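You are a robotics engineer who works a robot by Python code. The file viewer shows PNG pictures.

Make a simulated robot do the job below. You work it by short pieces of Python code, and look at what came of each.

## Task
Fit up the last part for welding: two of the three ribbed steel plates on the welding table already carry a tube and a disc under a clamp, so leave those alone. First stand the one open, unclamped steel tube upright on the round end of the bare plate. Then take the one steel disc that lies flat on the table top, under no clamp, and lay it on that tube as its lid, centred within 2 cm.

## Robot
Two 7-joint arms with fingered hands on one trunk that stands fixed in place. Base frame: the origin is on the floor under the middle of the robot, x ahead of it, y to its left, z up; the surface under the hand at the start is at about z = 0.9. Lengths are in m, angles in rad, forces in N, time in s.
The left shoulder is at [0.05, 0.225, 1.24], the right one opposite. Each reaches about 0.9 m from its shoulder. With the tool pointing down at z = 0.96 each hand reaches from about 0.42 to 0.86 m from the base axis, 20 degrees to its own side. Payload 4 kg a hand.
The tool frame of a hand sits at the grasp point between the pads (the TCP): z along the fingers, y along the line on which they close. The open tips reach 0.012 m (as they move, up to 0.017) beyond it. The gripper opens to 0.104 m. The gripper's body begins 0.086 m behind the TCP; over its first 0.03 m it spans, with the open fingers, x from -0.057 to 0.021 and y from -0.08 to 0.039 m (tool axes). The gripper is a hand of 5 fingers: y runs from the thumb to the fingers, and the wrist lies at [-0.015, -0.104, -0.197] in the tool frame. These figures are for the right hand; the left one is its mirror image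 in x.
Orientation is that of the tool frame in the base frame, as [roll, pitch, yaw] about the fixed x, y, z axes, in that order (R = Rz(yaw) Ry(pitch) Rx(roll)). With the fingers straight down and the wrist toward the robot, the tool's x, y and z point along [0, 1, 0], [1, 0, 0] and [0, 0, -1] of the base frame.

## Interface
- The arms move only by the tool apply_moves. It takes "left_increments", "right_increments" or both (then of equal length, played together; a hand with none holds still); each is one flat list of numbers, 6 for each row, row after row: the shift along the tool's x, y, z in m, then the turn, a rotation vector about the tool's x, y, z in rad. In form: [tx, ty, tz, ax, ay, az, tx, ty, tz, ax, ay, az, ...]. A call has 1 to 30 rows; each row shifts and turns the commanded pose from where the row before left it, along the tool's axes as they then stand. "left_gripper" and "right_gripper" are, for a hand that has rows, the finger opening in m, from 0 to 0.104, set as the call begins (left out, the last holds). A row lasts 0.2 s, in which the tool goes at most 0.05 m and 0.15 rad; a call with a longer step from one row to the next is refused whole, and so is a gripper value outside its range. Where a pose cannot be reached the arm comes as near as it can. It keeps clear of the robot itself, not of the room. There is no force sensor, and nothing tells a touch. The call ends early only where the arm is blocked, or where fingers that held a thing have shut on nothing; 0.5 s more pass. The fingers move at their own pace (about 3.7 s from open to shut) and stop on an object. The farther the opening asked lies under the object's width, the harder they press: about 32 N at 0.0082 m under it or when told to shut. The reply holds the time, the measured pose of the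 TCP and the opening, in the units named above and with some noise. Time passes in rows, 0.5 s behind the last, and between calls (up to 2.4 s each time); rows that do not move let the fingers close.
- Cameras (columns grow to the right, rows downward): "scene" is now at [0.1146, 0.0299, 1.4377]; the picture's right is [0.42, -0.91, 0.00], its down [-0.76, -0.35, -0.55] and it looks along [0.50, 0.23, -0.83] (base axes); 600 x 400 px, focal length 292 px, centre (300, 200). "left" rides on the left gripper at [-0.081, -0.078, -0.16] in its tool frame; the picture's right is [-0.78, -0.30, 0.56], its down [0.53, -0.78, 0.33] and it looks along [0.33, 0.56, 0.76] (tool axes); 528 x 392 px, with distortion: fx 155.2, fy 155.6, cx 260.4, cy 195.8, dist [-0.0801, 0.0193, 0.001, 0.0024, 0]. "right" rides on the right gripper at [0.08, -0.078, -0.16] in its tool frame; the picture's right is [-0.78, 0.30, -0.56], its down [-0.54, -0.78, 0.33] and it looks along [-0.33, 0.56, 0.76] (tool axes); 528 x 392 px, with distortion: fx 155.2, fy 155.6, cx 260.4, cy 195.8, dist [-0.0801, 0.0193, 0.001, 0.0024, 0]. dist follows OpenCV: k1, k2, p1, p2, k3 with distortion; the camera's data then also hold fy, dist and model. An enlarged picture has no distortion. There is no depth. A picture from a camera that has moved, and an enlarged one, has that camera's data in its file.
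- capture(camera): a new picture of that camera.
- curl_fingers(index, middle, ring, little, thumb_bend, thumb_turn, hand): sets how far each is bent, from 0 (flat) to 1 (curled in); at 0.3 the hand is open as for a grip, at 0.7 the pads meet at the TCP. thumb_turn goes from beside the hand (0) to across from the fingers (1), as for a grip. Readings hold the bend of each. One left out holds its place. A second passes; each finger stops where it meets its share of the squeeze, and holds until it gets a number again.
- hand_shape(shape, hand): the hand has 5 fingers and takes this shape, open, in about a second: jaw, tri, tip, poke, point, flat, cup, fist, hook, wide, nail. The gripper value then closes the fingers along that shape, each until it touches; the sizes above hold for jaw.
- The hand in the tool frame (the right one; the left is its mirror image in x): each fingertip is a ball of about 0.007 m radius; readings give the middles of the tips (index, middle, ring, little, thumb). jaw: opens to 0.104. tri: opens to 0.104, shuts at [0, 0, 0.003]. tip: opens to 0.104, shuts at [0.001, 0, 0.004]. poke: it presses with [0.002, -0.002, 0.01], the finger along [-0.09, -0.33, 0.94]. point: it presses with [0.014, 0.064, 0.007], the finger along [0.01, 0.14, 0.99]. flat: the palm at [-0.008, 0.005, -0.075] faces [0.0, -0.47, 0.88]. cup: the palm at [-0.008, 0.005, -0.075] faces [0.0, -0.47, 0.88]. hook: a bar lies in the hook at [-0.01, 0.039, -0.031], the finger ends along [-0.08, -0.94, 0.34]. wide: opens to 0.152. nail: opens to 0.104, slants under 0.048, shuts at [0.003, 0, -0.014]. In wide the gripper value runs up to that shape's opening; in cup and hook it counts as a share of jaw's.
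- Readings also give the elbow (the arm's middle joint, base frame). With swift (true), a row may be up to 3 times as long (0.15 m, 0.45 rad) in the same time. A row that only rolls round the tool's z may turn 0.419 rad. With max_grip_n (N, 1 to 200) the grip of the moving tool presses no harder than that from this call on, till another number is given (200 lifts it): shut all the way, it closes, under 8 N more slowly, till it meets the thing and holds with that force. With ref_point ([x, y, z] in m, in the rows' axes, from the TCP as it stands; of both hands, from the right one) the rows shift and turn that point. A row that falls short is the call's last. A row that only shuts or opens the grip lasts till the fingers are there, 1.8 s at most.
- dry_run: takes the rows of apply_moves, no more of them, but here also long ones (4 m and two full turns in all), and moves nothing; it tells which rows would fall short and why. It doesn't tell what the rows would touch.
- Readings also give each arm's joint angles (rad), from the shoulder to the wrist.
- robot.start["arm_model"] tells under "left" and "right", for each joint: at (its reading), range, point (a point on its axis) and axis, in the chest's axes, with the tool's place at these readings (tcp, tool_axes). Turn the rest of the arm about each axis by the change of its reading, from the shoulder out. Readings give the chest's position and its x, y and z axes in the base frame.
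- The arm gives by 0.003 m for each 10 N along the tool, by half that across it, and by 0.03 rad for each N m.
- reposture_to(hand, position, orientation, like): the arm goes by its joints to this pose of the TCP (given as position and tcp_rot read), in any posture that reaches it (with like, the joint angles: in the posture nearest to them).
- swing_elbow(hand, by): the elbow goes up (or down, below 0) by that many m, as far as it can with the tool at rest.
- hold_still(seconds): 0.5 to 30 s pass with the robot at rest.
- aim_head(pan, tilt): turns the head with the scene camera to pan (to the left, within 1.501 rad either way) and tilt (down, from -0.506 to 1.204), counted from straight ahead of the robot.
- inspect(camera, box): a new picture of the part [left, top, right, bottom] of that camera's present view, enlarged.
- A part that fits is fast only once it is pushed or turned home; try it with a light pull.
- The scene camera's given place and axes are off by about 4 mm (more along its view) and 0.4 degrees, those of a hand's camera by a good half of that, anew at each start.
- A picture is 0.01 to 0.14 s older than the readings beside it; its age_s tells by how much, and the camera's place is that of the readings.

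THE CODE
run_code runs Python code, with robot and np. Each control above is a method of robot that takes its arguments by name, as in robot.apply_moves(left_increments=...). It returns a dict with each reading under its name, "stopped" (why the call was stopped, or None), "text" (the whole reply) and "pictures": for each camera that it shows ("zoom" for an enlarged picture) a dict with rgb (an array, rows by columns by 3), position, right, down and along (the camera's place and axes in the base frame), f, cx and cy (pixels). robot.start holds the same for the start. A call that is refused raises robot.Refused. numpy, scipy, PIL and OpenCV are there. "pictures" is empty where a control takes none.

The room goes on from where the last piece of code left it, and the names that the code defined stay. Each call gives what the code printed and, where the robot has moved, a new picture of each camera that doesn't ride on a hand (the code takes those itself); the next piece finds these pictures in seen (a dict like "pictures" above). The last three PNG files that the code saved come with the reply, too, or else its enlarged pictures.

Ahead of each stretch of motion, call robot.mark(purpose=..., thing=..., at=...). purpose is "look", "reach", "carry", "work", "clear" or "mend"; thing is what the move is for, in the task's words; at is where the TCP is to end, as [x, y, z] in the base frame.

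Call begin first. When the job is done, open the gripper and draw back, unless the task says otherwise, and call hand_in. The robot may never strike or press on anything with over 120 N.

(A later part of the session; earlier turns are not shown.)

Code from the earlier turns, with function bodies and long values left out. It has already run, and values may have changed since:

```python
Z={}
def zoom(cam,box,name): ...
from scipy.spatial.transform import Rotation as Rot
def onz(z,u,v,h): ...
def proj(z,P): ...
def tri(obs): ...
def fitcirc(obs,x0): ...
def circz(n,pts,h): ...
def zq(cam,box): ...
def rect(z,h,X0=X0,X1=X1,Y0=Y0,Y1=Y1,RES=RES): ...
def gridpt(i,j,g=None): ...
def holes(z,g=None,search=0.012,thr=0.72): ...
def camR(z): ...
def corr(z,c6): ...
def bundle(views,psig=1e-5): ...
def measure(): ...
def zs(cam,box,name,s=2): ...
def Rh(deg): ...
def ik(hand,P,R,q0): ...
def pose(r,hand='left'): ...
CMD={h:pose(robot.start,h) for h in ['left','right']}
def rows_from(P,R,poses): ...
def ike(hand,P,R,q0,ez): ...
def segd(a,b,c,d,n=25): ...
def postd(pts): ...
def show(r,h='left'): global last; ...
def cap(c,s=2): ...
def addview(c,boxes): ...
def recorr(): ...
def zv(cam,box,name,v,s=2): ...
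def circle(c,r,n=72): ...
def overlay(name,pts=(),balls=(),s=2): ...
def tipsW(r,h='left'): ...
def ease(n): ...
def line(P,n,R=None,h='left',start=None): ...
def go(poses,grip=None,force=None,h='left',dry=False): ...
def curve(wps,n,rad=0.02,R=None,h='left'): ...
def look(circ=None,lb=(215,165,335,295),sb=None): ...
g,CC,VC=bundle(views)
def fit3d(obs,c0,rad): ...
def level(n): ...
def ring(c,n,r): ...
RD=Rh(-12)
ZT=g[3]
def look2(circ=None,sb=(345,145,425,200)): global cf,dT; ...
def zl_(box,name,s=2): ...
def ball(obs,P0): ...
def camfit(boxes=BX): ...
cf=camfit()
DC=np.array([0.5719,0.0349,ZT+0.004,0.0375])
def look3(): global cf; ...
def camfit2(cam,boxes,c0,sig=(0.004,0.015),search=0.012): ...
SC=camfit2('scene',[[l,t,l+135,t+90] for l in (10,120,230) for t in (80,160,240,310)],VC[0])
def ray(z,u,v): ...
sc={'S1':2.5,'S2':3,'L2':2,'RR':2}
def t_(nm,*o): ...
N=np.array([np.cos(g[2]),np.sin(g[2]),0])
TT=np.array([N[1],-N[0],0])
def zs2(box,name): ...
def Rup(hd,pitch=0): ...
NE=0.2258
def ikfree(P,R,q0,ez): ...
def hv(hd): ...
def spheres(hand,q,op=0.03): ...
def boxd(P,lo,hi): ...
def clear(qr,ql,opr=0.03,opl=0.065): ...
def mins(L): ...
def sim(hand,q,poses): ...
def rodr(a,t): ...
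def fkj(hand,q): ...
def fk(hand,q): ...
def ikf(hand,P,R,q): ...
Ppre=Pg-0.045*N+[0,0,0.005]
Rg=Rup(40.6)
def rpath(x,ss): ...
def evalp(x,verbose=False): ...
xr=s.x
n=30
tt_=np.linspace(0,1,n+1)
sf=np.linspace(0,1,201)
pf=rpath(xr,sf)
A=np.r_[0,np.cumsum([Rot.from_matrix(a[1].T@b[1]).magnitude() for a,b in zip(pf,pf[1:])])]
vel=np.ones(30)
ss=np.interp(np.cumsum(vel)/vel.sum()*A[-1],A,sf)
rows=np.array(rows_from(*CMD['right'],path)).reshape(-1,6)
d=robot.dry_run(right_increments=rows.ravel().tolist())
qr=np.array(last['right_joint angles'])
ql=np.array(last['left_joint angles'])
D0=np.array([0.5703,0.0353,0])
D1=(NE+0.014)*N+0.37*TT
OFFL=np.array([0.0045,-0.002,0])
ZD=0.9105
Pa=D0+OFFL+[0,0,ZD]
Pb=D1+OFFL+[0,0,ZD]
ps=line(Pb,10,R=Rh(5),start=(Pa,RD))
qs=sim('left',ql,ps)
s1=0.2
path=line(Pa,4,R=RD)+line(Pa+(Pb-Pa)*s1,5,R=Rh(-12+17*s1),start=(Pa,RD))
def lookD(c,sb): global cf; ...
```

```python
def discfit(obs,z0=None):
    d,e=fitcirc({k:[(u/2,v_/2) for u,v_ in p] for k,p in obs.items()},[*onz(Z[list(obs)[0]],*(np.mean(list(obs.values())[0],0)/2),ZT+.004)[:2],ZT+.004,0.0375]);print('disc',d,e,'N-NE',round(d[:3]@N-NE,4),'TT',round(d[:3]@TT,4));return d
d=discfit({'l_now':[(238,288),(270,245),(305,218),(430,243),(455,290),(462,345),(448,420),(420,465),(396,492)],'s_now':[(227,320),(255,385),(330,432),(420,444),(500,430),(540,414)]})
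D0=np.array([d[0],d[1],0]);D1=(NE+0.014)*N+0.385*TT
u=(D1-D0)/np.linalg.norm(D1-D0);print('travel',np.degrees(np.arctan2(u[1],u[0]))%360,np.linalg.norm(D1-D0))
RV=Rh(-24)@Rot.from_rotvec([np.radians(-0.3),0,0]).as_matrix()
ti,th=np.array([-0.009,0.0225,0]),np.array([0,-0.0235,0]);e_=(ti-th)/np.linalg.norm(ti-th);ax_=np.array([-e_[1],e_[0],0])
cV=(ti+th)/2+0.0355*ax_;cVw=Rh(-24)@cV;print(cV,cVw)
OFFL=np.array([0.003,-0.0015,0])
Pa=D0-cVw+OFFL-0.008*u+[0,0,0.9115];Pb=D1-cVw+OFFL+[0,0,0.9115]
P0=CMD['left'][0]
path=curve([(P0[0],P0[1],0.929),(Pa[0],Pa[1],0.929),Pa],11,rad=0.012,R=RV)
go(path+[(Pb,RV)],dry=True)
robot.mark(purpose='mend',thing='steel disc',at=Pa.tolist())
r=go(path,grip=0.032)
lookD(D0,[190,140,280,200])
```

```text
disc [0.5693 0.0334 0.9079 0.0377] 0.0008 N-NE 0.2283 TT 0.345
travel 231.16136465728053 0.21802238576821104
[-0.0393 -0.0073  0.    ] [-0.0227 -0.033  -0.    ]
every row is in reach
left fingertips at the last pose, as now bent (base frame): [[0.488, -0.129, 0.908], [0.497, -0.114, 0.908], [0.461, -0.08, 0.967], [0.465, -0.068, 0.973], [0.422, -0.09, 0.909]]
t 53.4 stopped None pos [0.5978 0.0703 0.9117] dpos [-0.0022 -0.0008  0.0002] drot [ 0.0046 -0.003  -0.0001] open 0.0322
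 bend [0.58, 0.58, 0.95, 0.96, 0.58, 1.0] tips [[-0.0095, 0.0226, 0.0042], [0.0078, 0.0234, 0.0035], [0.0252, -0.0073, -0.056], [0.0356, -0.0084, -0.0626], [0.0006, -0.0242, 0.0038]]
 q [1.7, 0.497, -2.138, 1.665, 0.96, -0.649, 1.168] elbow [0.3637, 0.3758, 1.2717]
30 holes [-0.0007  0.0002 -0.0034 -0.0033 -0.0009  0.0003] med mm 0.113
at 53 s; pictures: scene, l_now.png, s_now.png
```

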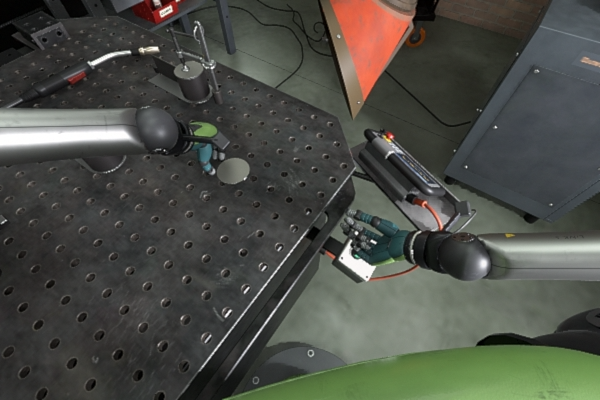

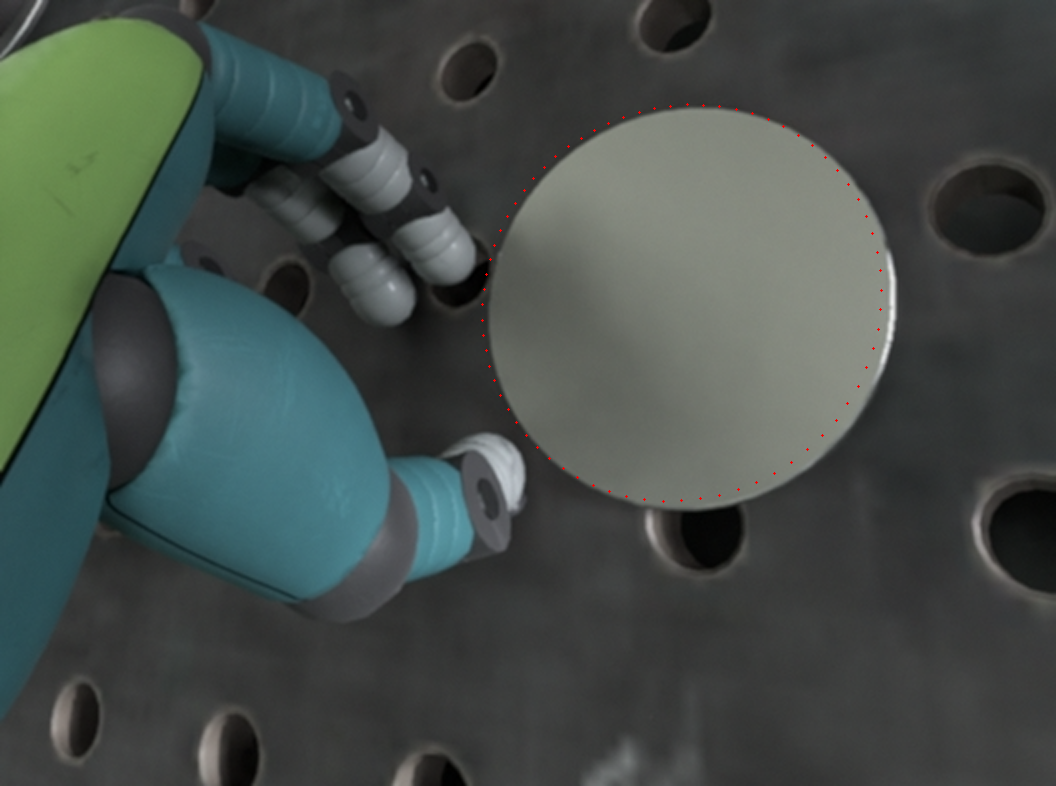

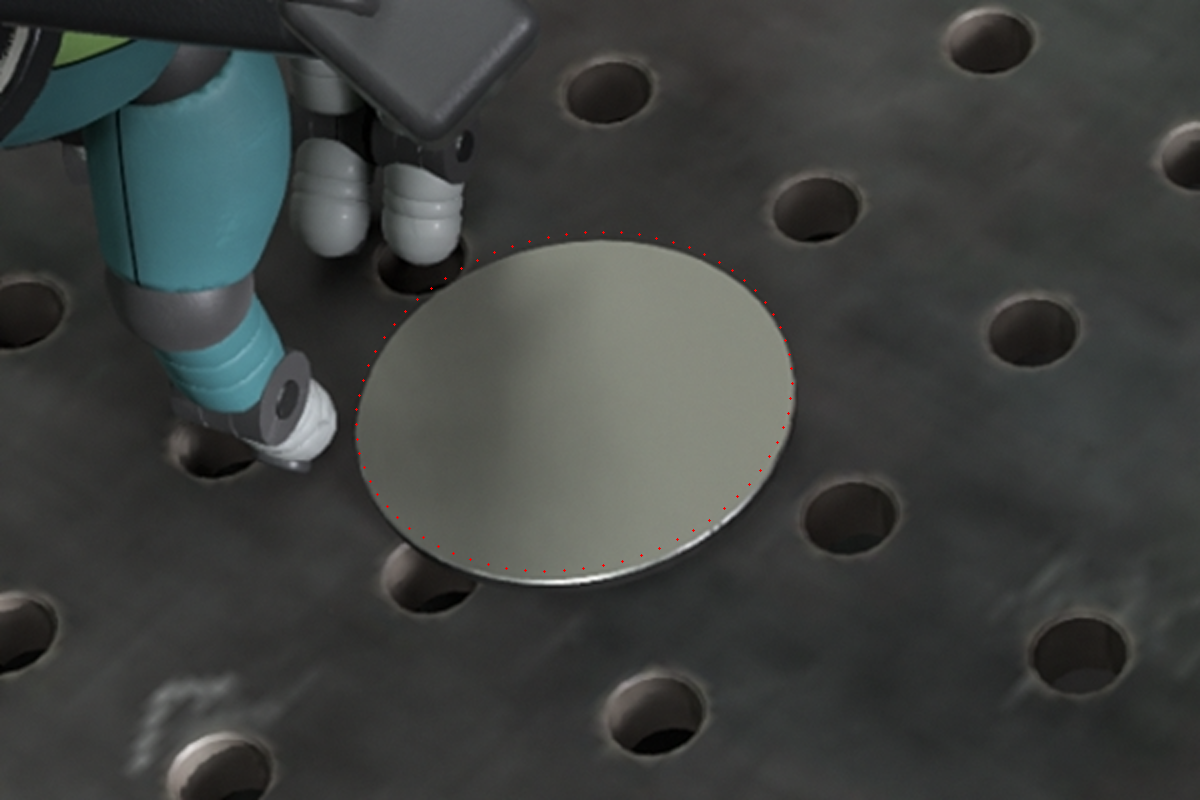

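```python
tw=tipsW(last);DC[:2]=D0[:2]
bt=ball({'l_now':[(465,438),(490,433),(512,443),(525,468),(522,495)],'s_now':[(322,387),(335,408),(336,430),(325,450),(305,461)]},tw[4]);print('thumb',bt)
bi=ball({'l_now':[(420,276),(445,286),(466,277),(476,255),(470,233)],'s_now':[(383,232),(395,255),(422,266),(449,256),(461,232)]},tw[0]);print('index',bi)
ZP=0.9085
Pa[2]=Pb[2]=ZP
robot.mark(purpose='work',thing='steel disc',at=Pb.tolist())
s1=0.2
r=go(curve([Pa+0.002*u,Pa+(Pb-Pa)*s1],7,rad=0.002))
lookD(D0-0.008*u+(Pb-Pa)*s1,[200,155,290,215])
```

```text
thumb (array([ 0.0465, -0.0073, -0.0093]), np.float64(0.0075426485964356325), np.float64(0.0002192891193504758))
index (array([ 0.0289,  0.0359, -0.0086]), np.float64(0.006877591692962277), np.float64(0.0002932157760663348))
t 55.2 stopped None pos [0.5722 0.0378 0.912 ] dpos [0.0005 0.0019 0.0035] drot [-0.0044  0.004  -0.0011] open 0.0325
 bend [0.58, 0.58, 0.95, 0.96, 0.56, 1.0] tips [[-0.0083, 0.0225, 0.0039], [0.0078, 0.0234, 0.0035], [0.0252, -0.0073, -0.056], [0.0356, -0.0084, -0.0626], [0.0022, -0.0269, 0.0029]]
 q [1.679, 0.456, -2.107, 1.74, 0.857, -0.745, 1.304] elbow [0.3717, 0.3648, 1.2633]
30 holes [-0.0018  0.0022 -0.0036 -0.002  -0.0007  0.0011] med mm 0.119
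at 55 s; pictures: scene, l_now.png, s_now.png
```

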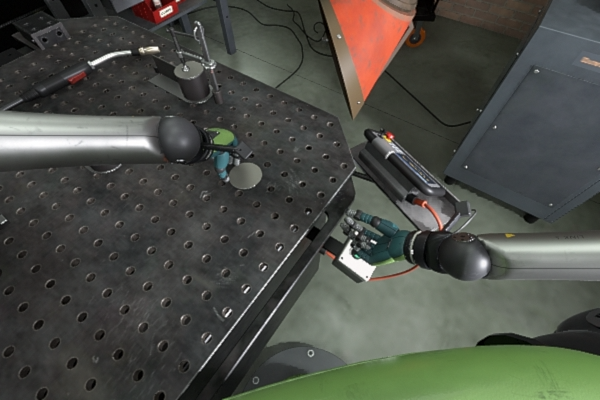

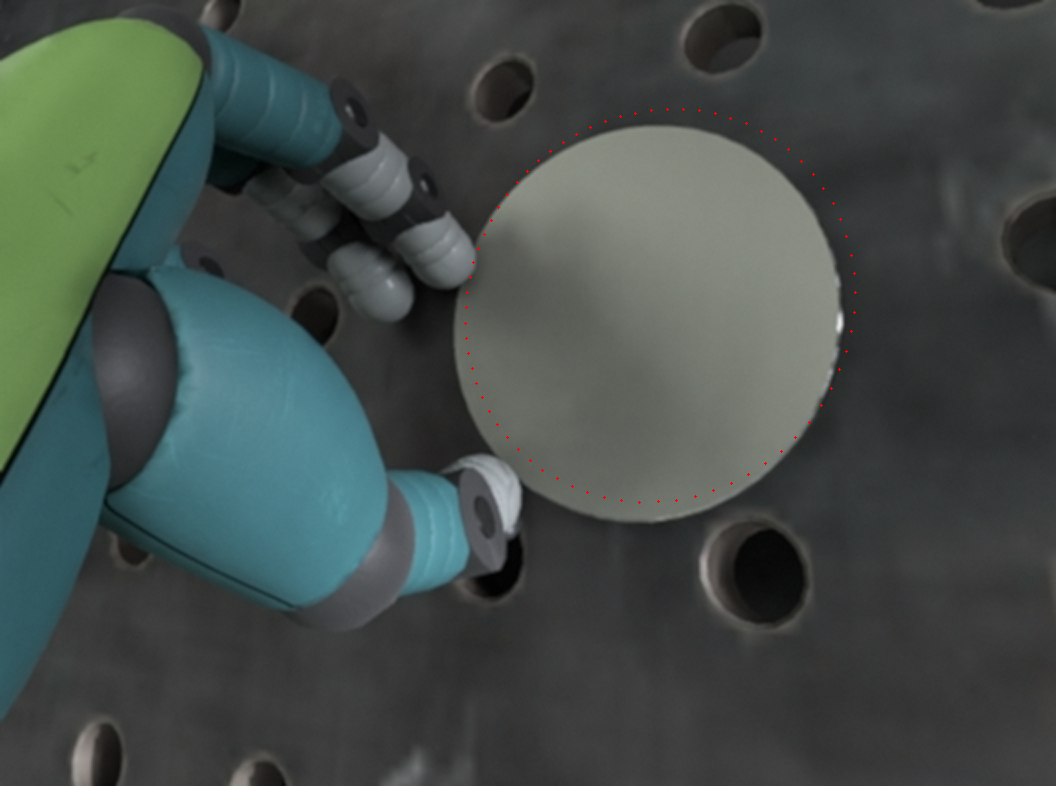

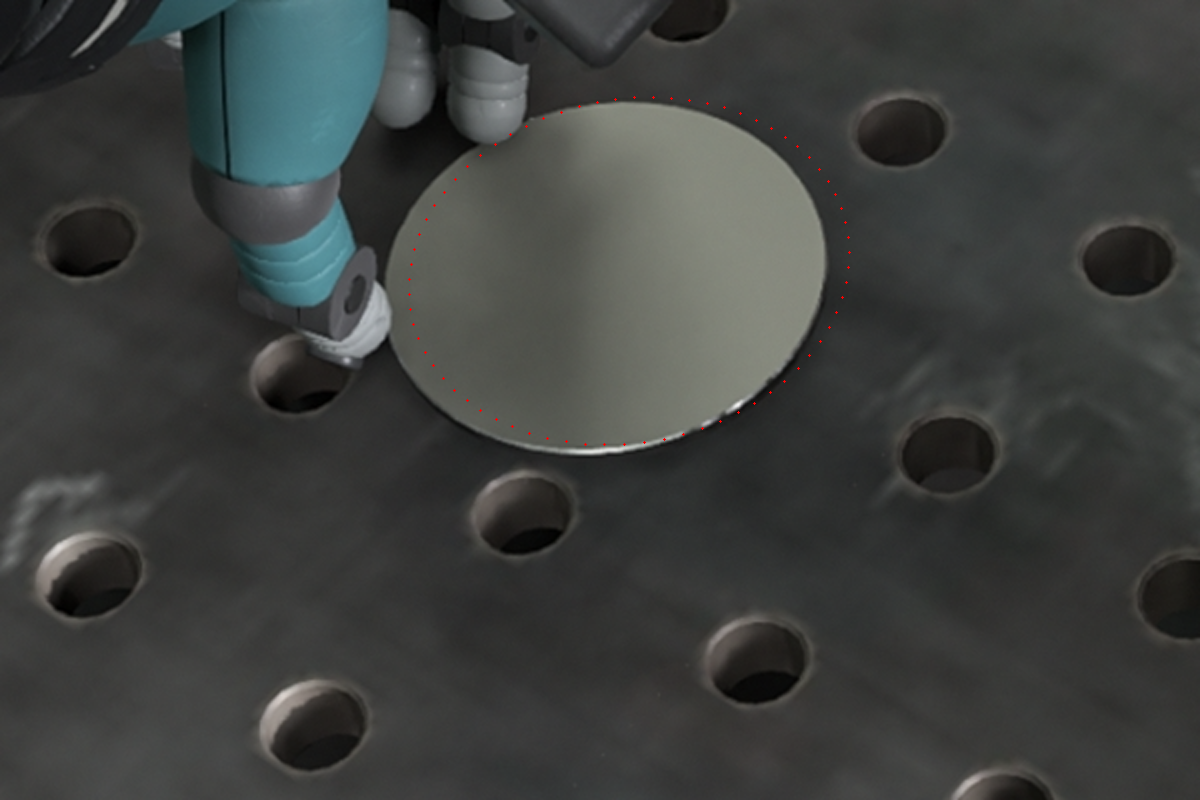

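```python
s1=0.92
Pn=Pa+(Pb-Pa)*s1;Pn[2]=0.9097
r=go(line(Pn,14))
lookD(D0-0.008*u+(Pb-Pa)*s1,[270,175,375,245])
```

```text
t 58.5 stopped None pos [ 0.4699 -0.0904  0.9126] dpos [0.0003 0.0005 0.0029] drot [ 0.0006 -0.      0.0009] open 0.034
 bend [0.57, 0.57, 0.95, 0.96, 0.57, 1.0] tips [[-0.0086, 0.0242, 0.0038], [0.0078, 0.0234, 0.0035], [0.0252, -0.0073, -0.056], [0.0356, -0.0084, -0.0626], [0.0002, -0.0233, 0.0038]]
 q [1.611, 0.169, -2.007, 1.859, 0.759, -1.065, 1.616] elbow [0.3961, 0.2671, 1.2467]
9 holes [-0.0059  0.0024 -0.0011  0.0025  0.0013  0.0003] med mm 0.066
at 58 s; pictures: scene, l_now.png, s_now.png
```

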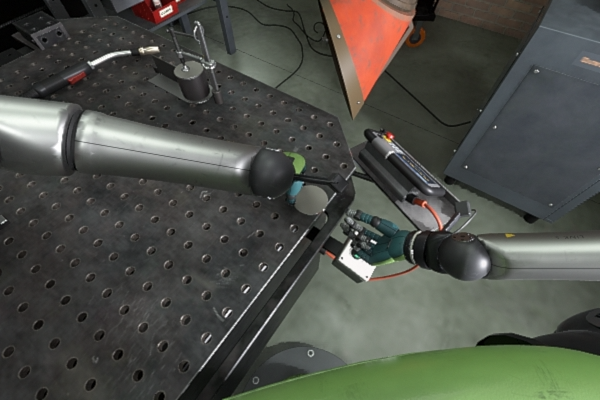

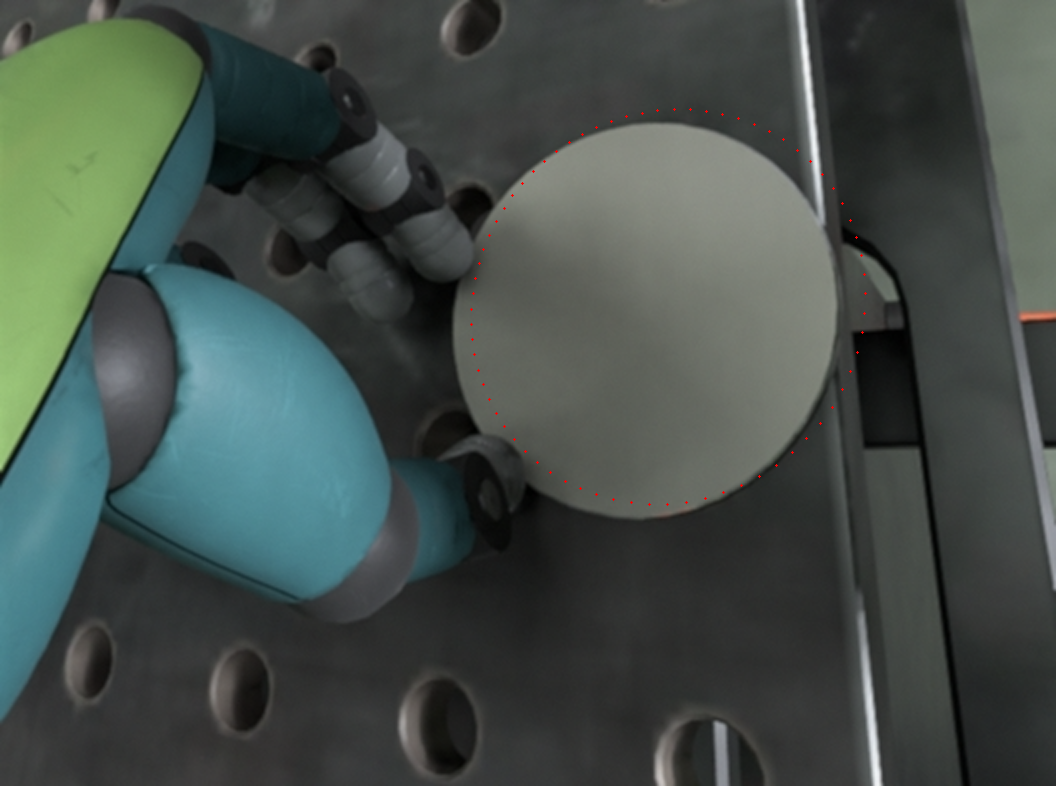

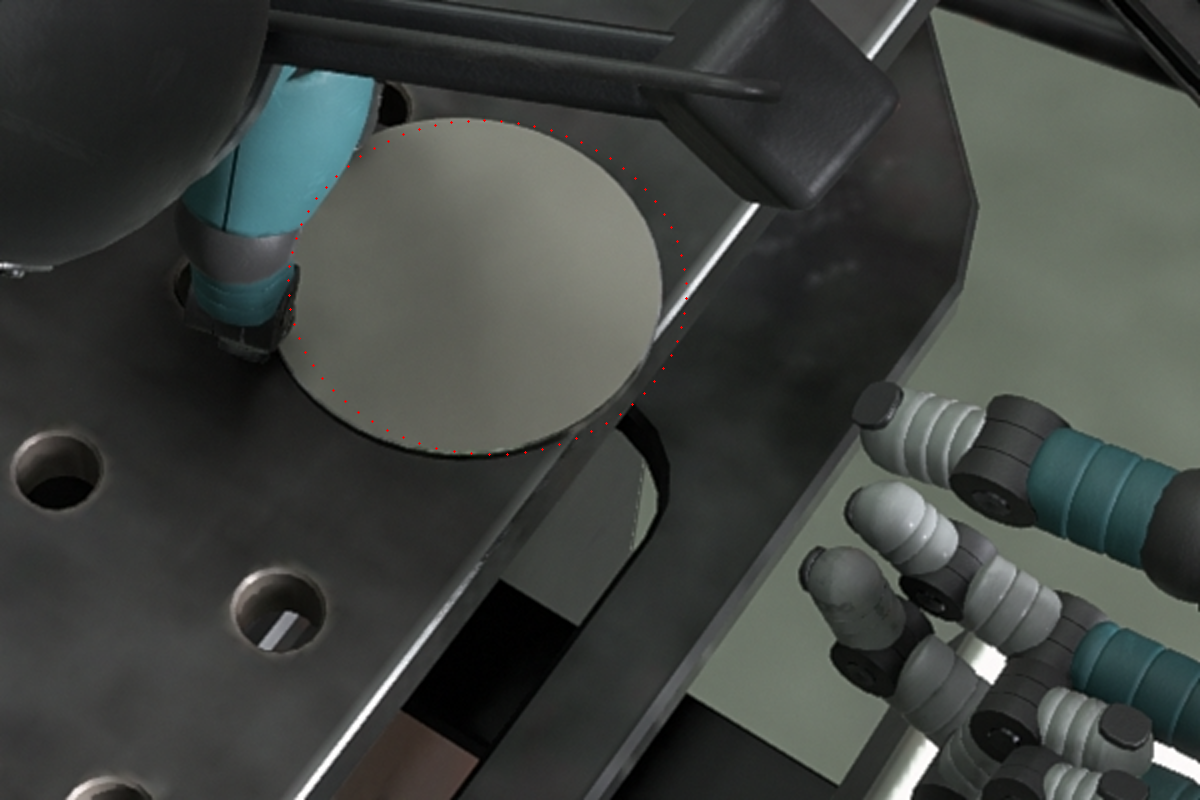

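```python
d=discfit({'l_now':[(453,330),(490,215),(560,150),(660,122),(760,155),(822,230),(837,305),(805,420),(740,488),(640,518),(550,497)],'s_now':[(360,148),(460,117),(560,140),(635,205),(663,295),(630,385),(560,437),(470,455),(380,440),(310,392)]})
rem=(d[:3]@N-NE-0.014);print(rem)
Pn=CMD['left'][0]+u*rem/(-u@N)
r=go(line(Pn,5))
Dn=np.array([d[0],d[1],0])+u*rem/(-u@N)
lookD(Dn,[280,180,385,250])
Z['l_rh']=corr(zq('left',[320,180,440,280]),cf);overlay('l_rh',[],tipsW(last,'right')[[0,1,4]]+[0,0,0.005])
```

```text
disc [ 0.4461 -0.1181  0.9087  0.0378] 0.0014 N-NE 0.0362 TT 0.3799
0.022192529065147862
t 60.0 stopped None pos [ 0.4553 -0.1096  0.9107] dpos [-0.0001 -0.0011  0.001 ] drot [-0.0004  0.001  -0.0021] open 0.0285
 bend [0.59, 0.59, 0.97, 0.98, 0.6, 1.0] tips [[-0.0096, 0.0215, 0.004], [0.0078, 0.0214, 0.0038], [0.0248, -0.0057, -0.0585], [0.0361, -0.0077, -0.0643], [0.0008, -0.0195, 0.002]]
 q [1.595, 0.12, -1.988, 1.854, 0.756, -1.108, 1.644] elbow [0.3982, 0.247, 1.238]
10 holes [-0.0047  0.0021 -0.0013 -0.0022 -0.0025  0.0007] med mm 0.139
at 60 s; pictures: scene, l_now.png, s_now.png, l_rh.png
```

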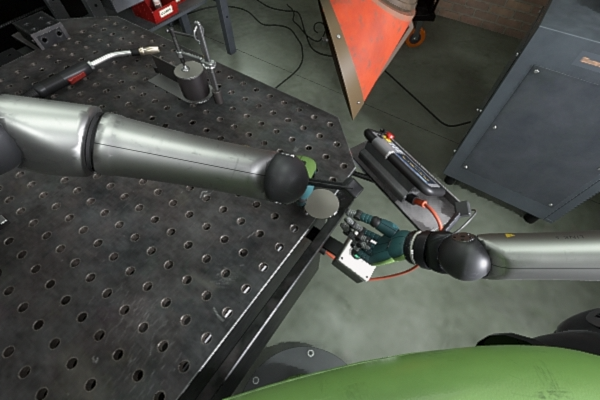

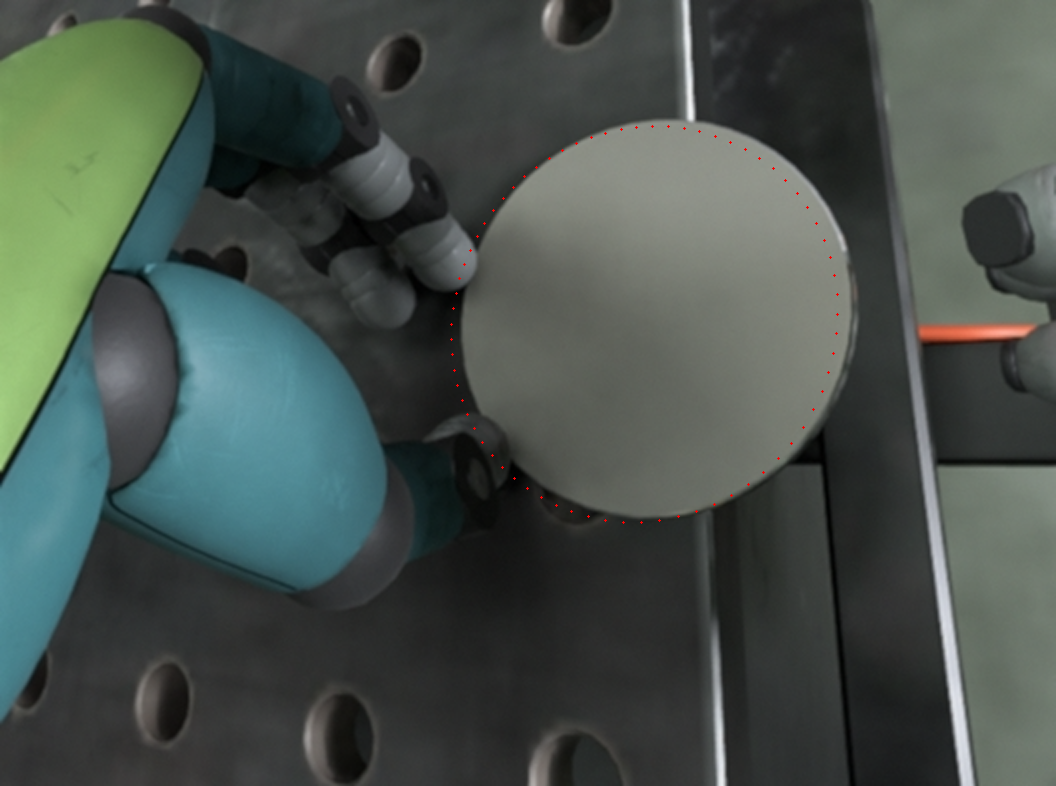

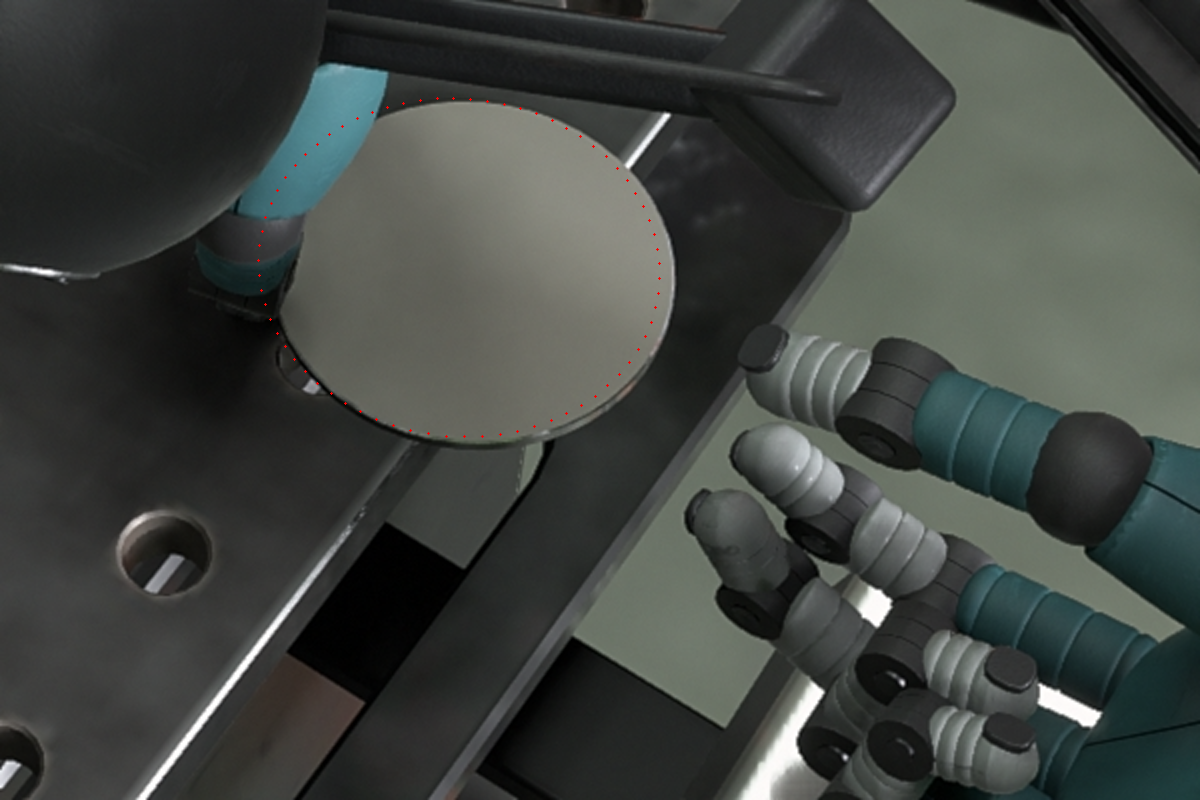

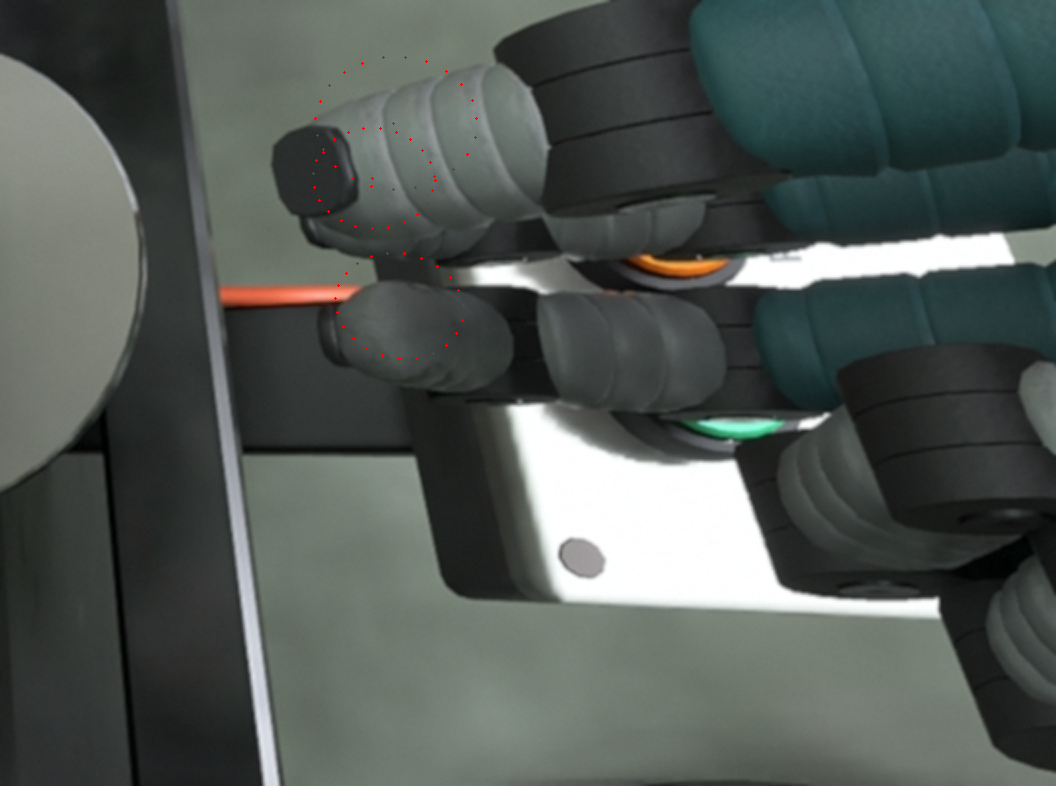

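```python
d=discfit({'l_now':[(461,330),(497,213),(567,147),(670,119),(770,149),(833,222),(852,305),(820,418),(750,487),(650,517),(560,496)],'s_now':[(382,119),(470,100),(570,123),(645,187),(675,275),(643,368),(572,421),(485,440),(390,424),(322,378)]})
DC[:2]=d[:2]
def rel(P): P=P-np.array([*DC[:2],ZT]);return np.array([P@TT,P@N,P[2]])
twr=tipsW(last,'right')
sc.update(l_rh=2,s_now=2,l_now=2,r_now=2)
for nm,k,a,b in [('thumb',4,(372,174),(785,372)),('middle',1,(398,333),(730,526))]:
    P=t_(nm,('l_rh',*a),('s_now',*b));print(rel(P),'reading',rel(twr[k]))
Z['r_now']=corr(zq('right',[205,175,305,265]),CC['right']);overlay('r_now',circle([d[0],d[1],0.905],0.0375),twr[[0,1,4]])
```

```text
disc [ 0.4309 -0.1381  0.9097  0.0376] 0.0007 N-NE 0.0116 TT 0.3852
thumb [ 0.3792 -0.1775  0.9385] [0.0001 0.0001]
[-0.0037 -0.0649  0.0322] reading [ 0.0022 -0.0676  0.0257]
middle [ 0.3743 -0.1716  0.8933] [0.0001 0.0001]
[-0.0114 -0.0648 -0.013 ] reading [-0.0074 -0.0654 -0.0193]
at 60 s; pictures: r_now.png
```

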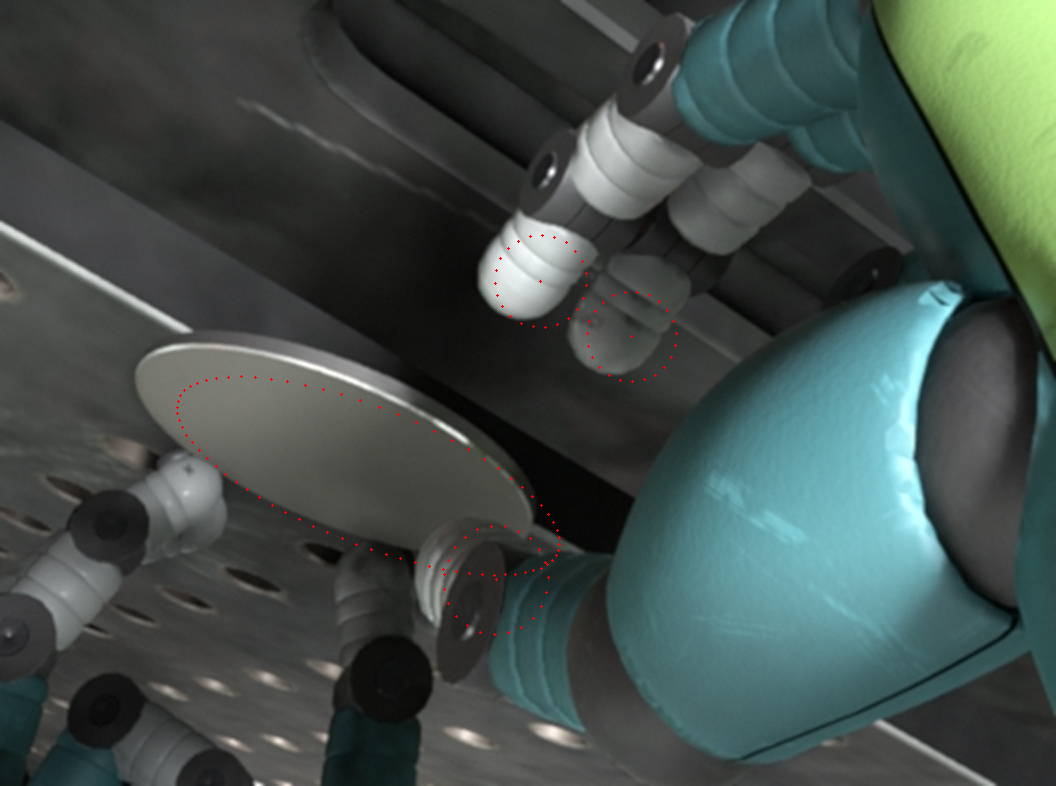

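```python
P0=CMD['right'][0]
Pg=P0+0.0365*N+0.002*TT+[0,0,-0.0058]
robot.mark(purpose='reach',thing='steel disc',at=Pg.tolist())
r=go(curve([Pg-0.02*N,Pg],6,rad=0.01,h='right'),grip=0.018,h='right')
def lookR():
    Z['l_now']=corr(zq('left',[270,165,370,255]),cf);overlay('l_now',circle([DC[0],DC[1],ZT+0.0037],0.0375))
    Z['s_now']=corr(zq('scene',[295,183,367,231]),SC);overlay('s_now',circle([DC[0],DC[1],ZT+0.0037],0.0375))
    Z['r_now']=corr(zq('right',[205,175,305,265]),CC['right']);overlay('r_now')
lookR()
```

```text
t 61.5 stopped None pos [ 0.4083 -0.1623  0.9012] dpos [-0.0011  0.0032 -0.001 ] drot [-0.0002  0.0008  0.004 ] open 0.0177
 bend [0.63, 0.63, 0.95, 0.96, 0.63, 1.0] tips [[0.008, 0.016, 0.0038], [-0.0095, 0.0161, 0.0041], [-0.0248, -0.0074, -0.0564], [-0.0372, -0.0086, -0.0617], [0.0005, -0.0164, 0.0035]]
 q [0.489, 1.265, -1.33, 2.306, -0.049, -0.48, -2.1] elbow [0.113, -0.5557, 1.1342]
at 62 s; pictures: scene, l_now.png, s_now.png, r_now.png
```

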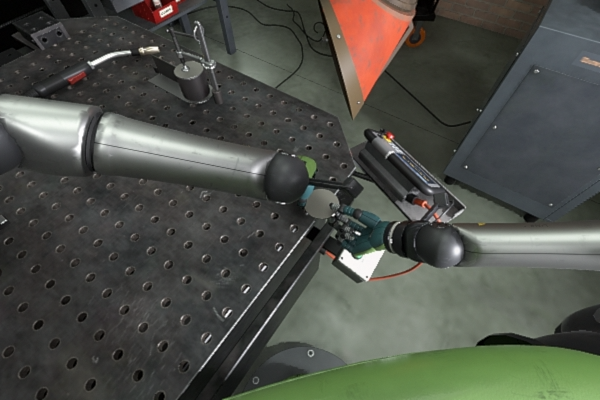

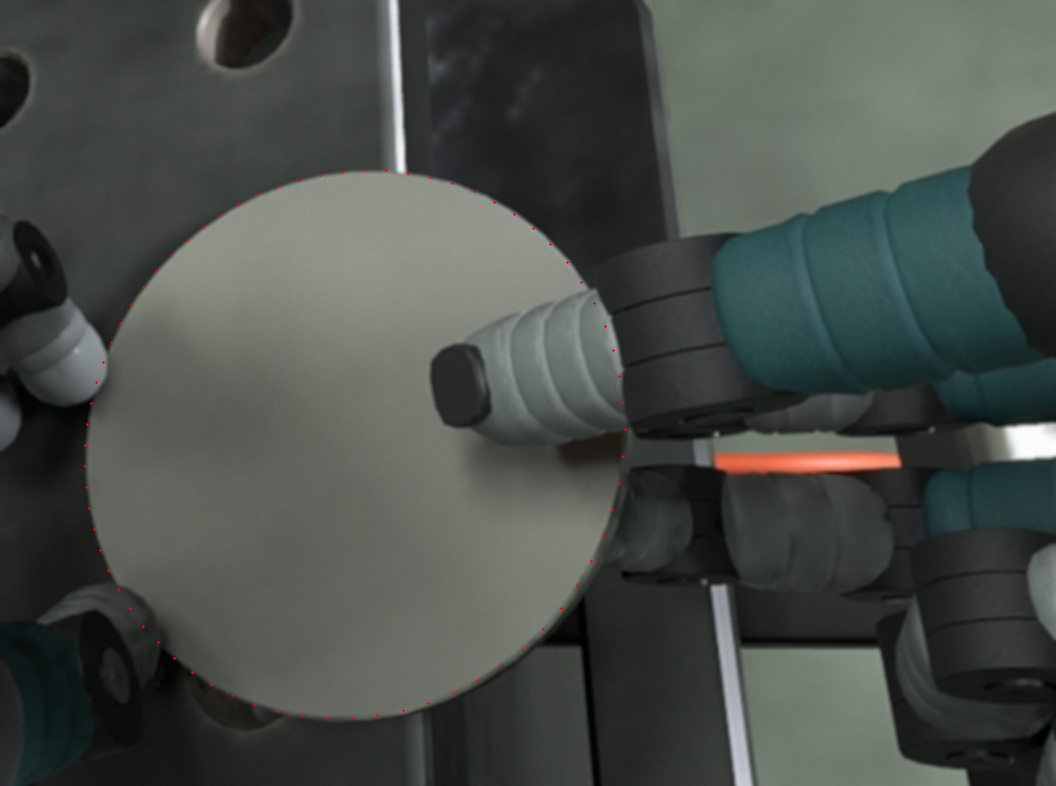

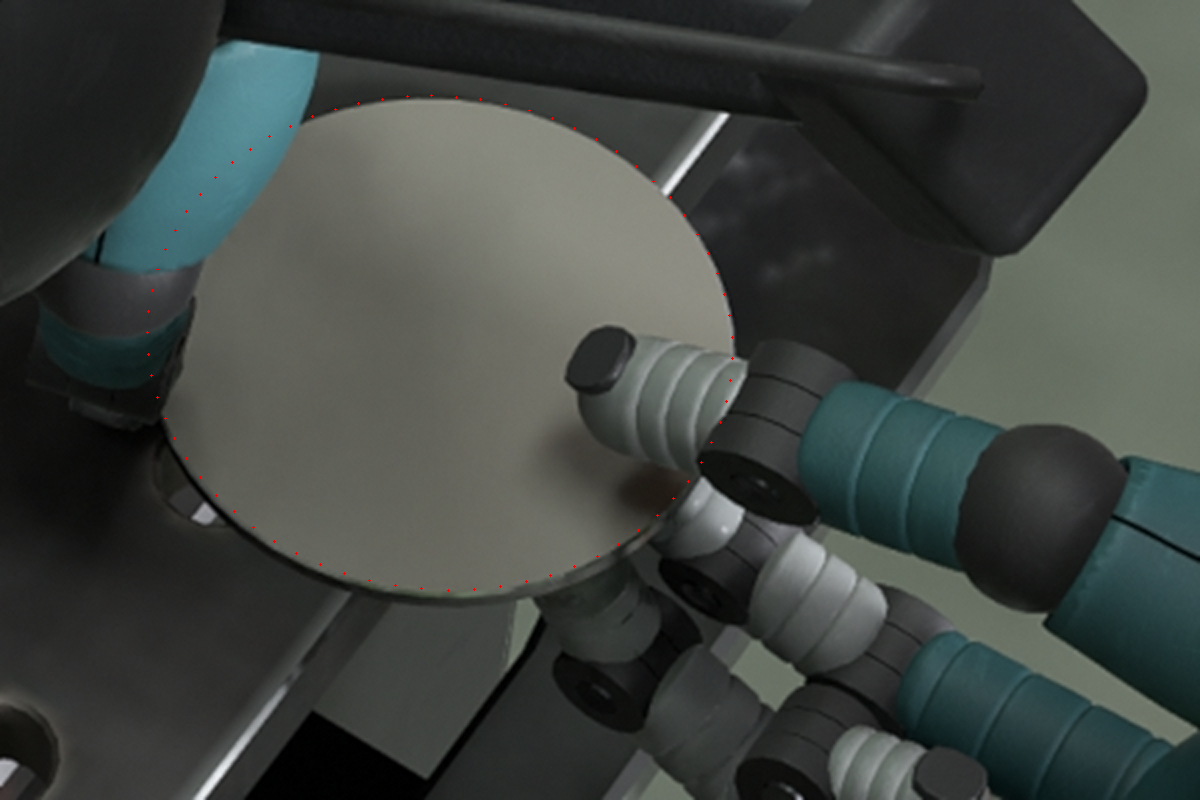

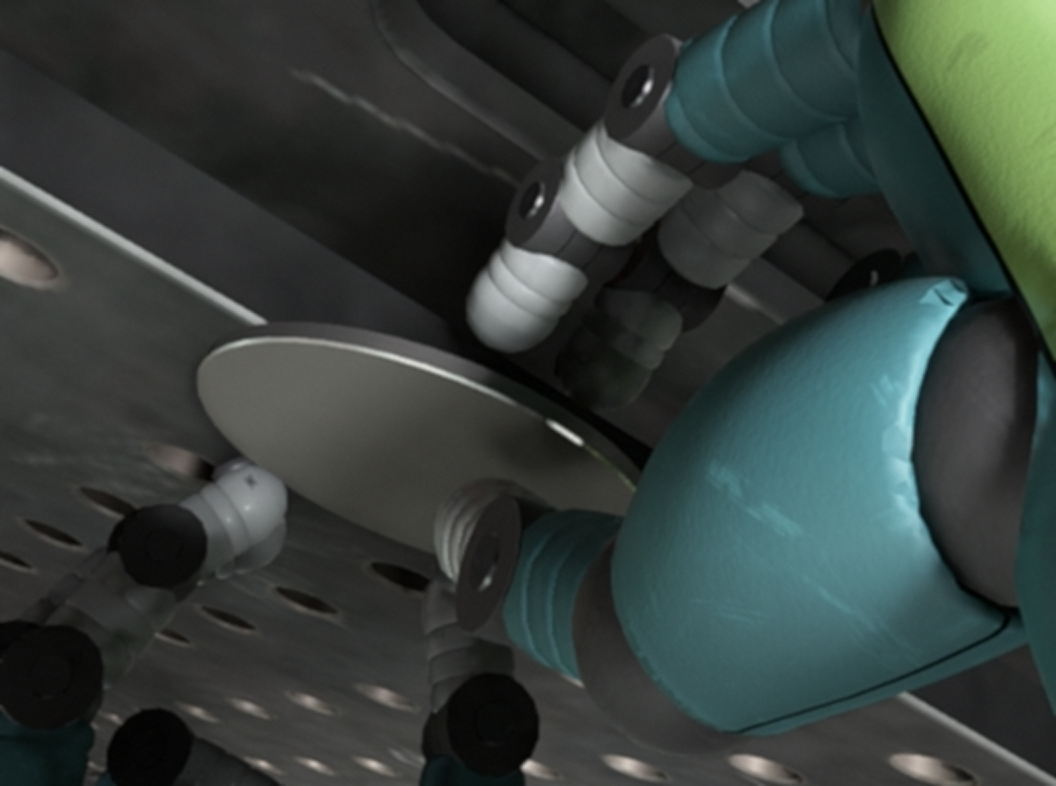

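```python
P=t_('thumb',('l_now',515,383),('s_now',635,395));print(rel(P))
dz=float(np.clip(0.0192-rel(P)[2],-0.002,0.003));print(dz)
P0=CMD['right'][0]
r=go([(P0+[0,0,dz],Rg),(P0+[0,0,dz],Rg)],grip=0.0,force=30,h='right')
if r['right_opening']>0.005 or r['right_bend'][2]<0.99:
    r=robot.hold_still(seconds=0.7);show(r,'right')
lookR()
```

```text
thumb [ 0.4093 -0.1562  0.9221] [0.0001 0.0001]
[-0.0003 -0.0282  0.0158]
0.003
t 62.4 stopped None pos [ 0.4089 -0.1627  0.9047] dpos [-0.0005  0.0028 -0.0005] drot [-0.0002 -0.0002  0.002 ] open 0.0004
 bend [0.69, 0.69, 0.95, 0.96, 0.69, 1.0] tips [[0.0085, 0.0064, 0.0041], [-0.0098, 0.0066, 0.0053], [-0.0248, -0.0074, -0.0564], [-0.0372, -0.0086, -0.0617], [0.0003, -0.0089, 0.0035]]
 q [0.496, 1.271, -1.332, 2.314, -0.038, -0.483, -2.105] elbow [0.114, -0.5539, 1.1349]
t 63.1 stopped None pos [ 0.409  -0.163   0.9044] dpos [-0.0004  0.0025 -0.0008] drot [-0.0012 -0.0022  0.003 ] open 0.0
 bend [0.7, 0.71, 0.98, 0.99, 0.69, 1.0] tips [[0.0076, 0.005, 0.0039], [-0.0082, 0.0043, 0.0033], [-0.0254, -0.0071, -0.0601], [-0.0355, -0.0071, -0.0655], [-0.0006, -0.0068, 0.0025]]
 q [0.496, 1.271, -1.333, 2.314, -0.037, -0.485, -2.105] elbow [0.114, -0.5539, 1.1349]
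at 63 s; pictures: scene, l_now.png, s_now.png, r_now.png
```

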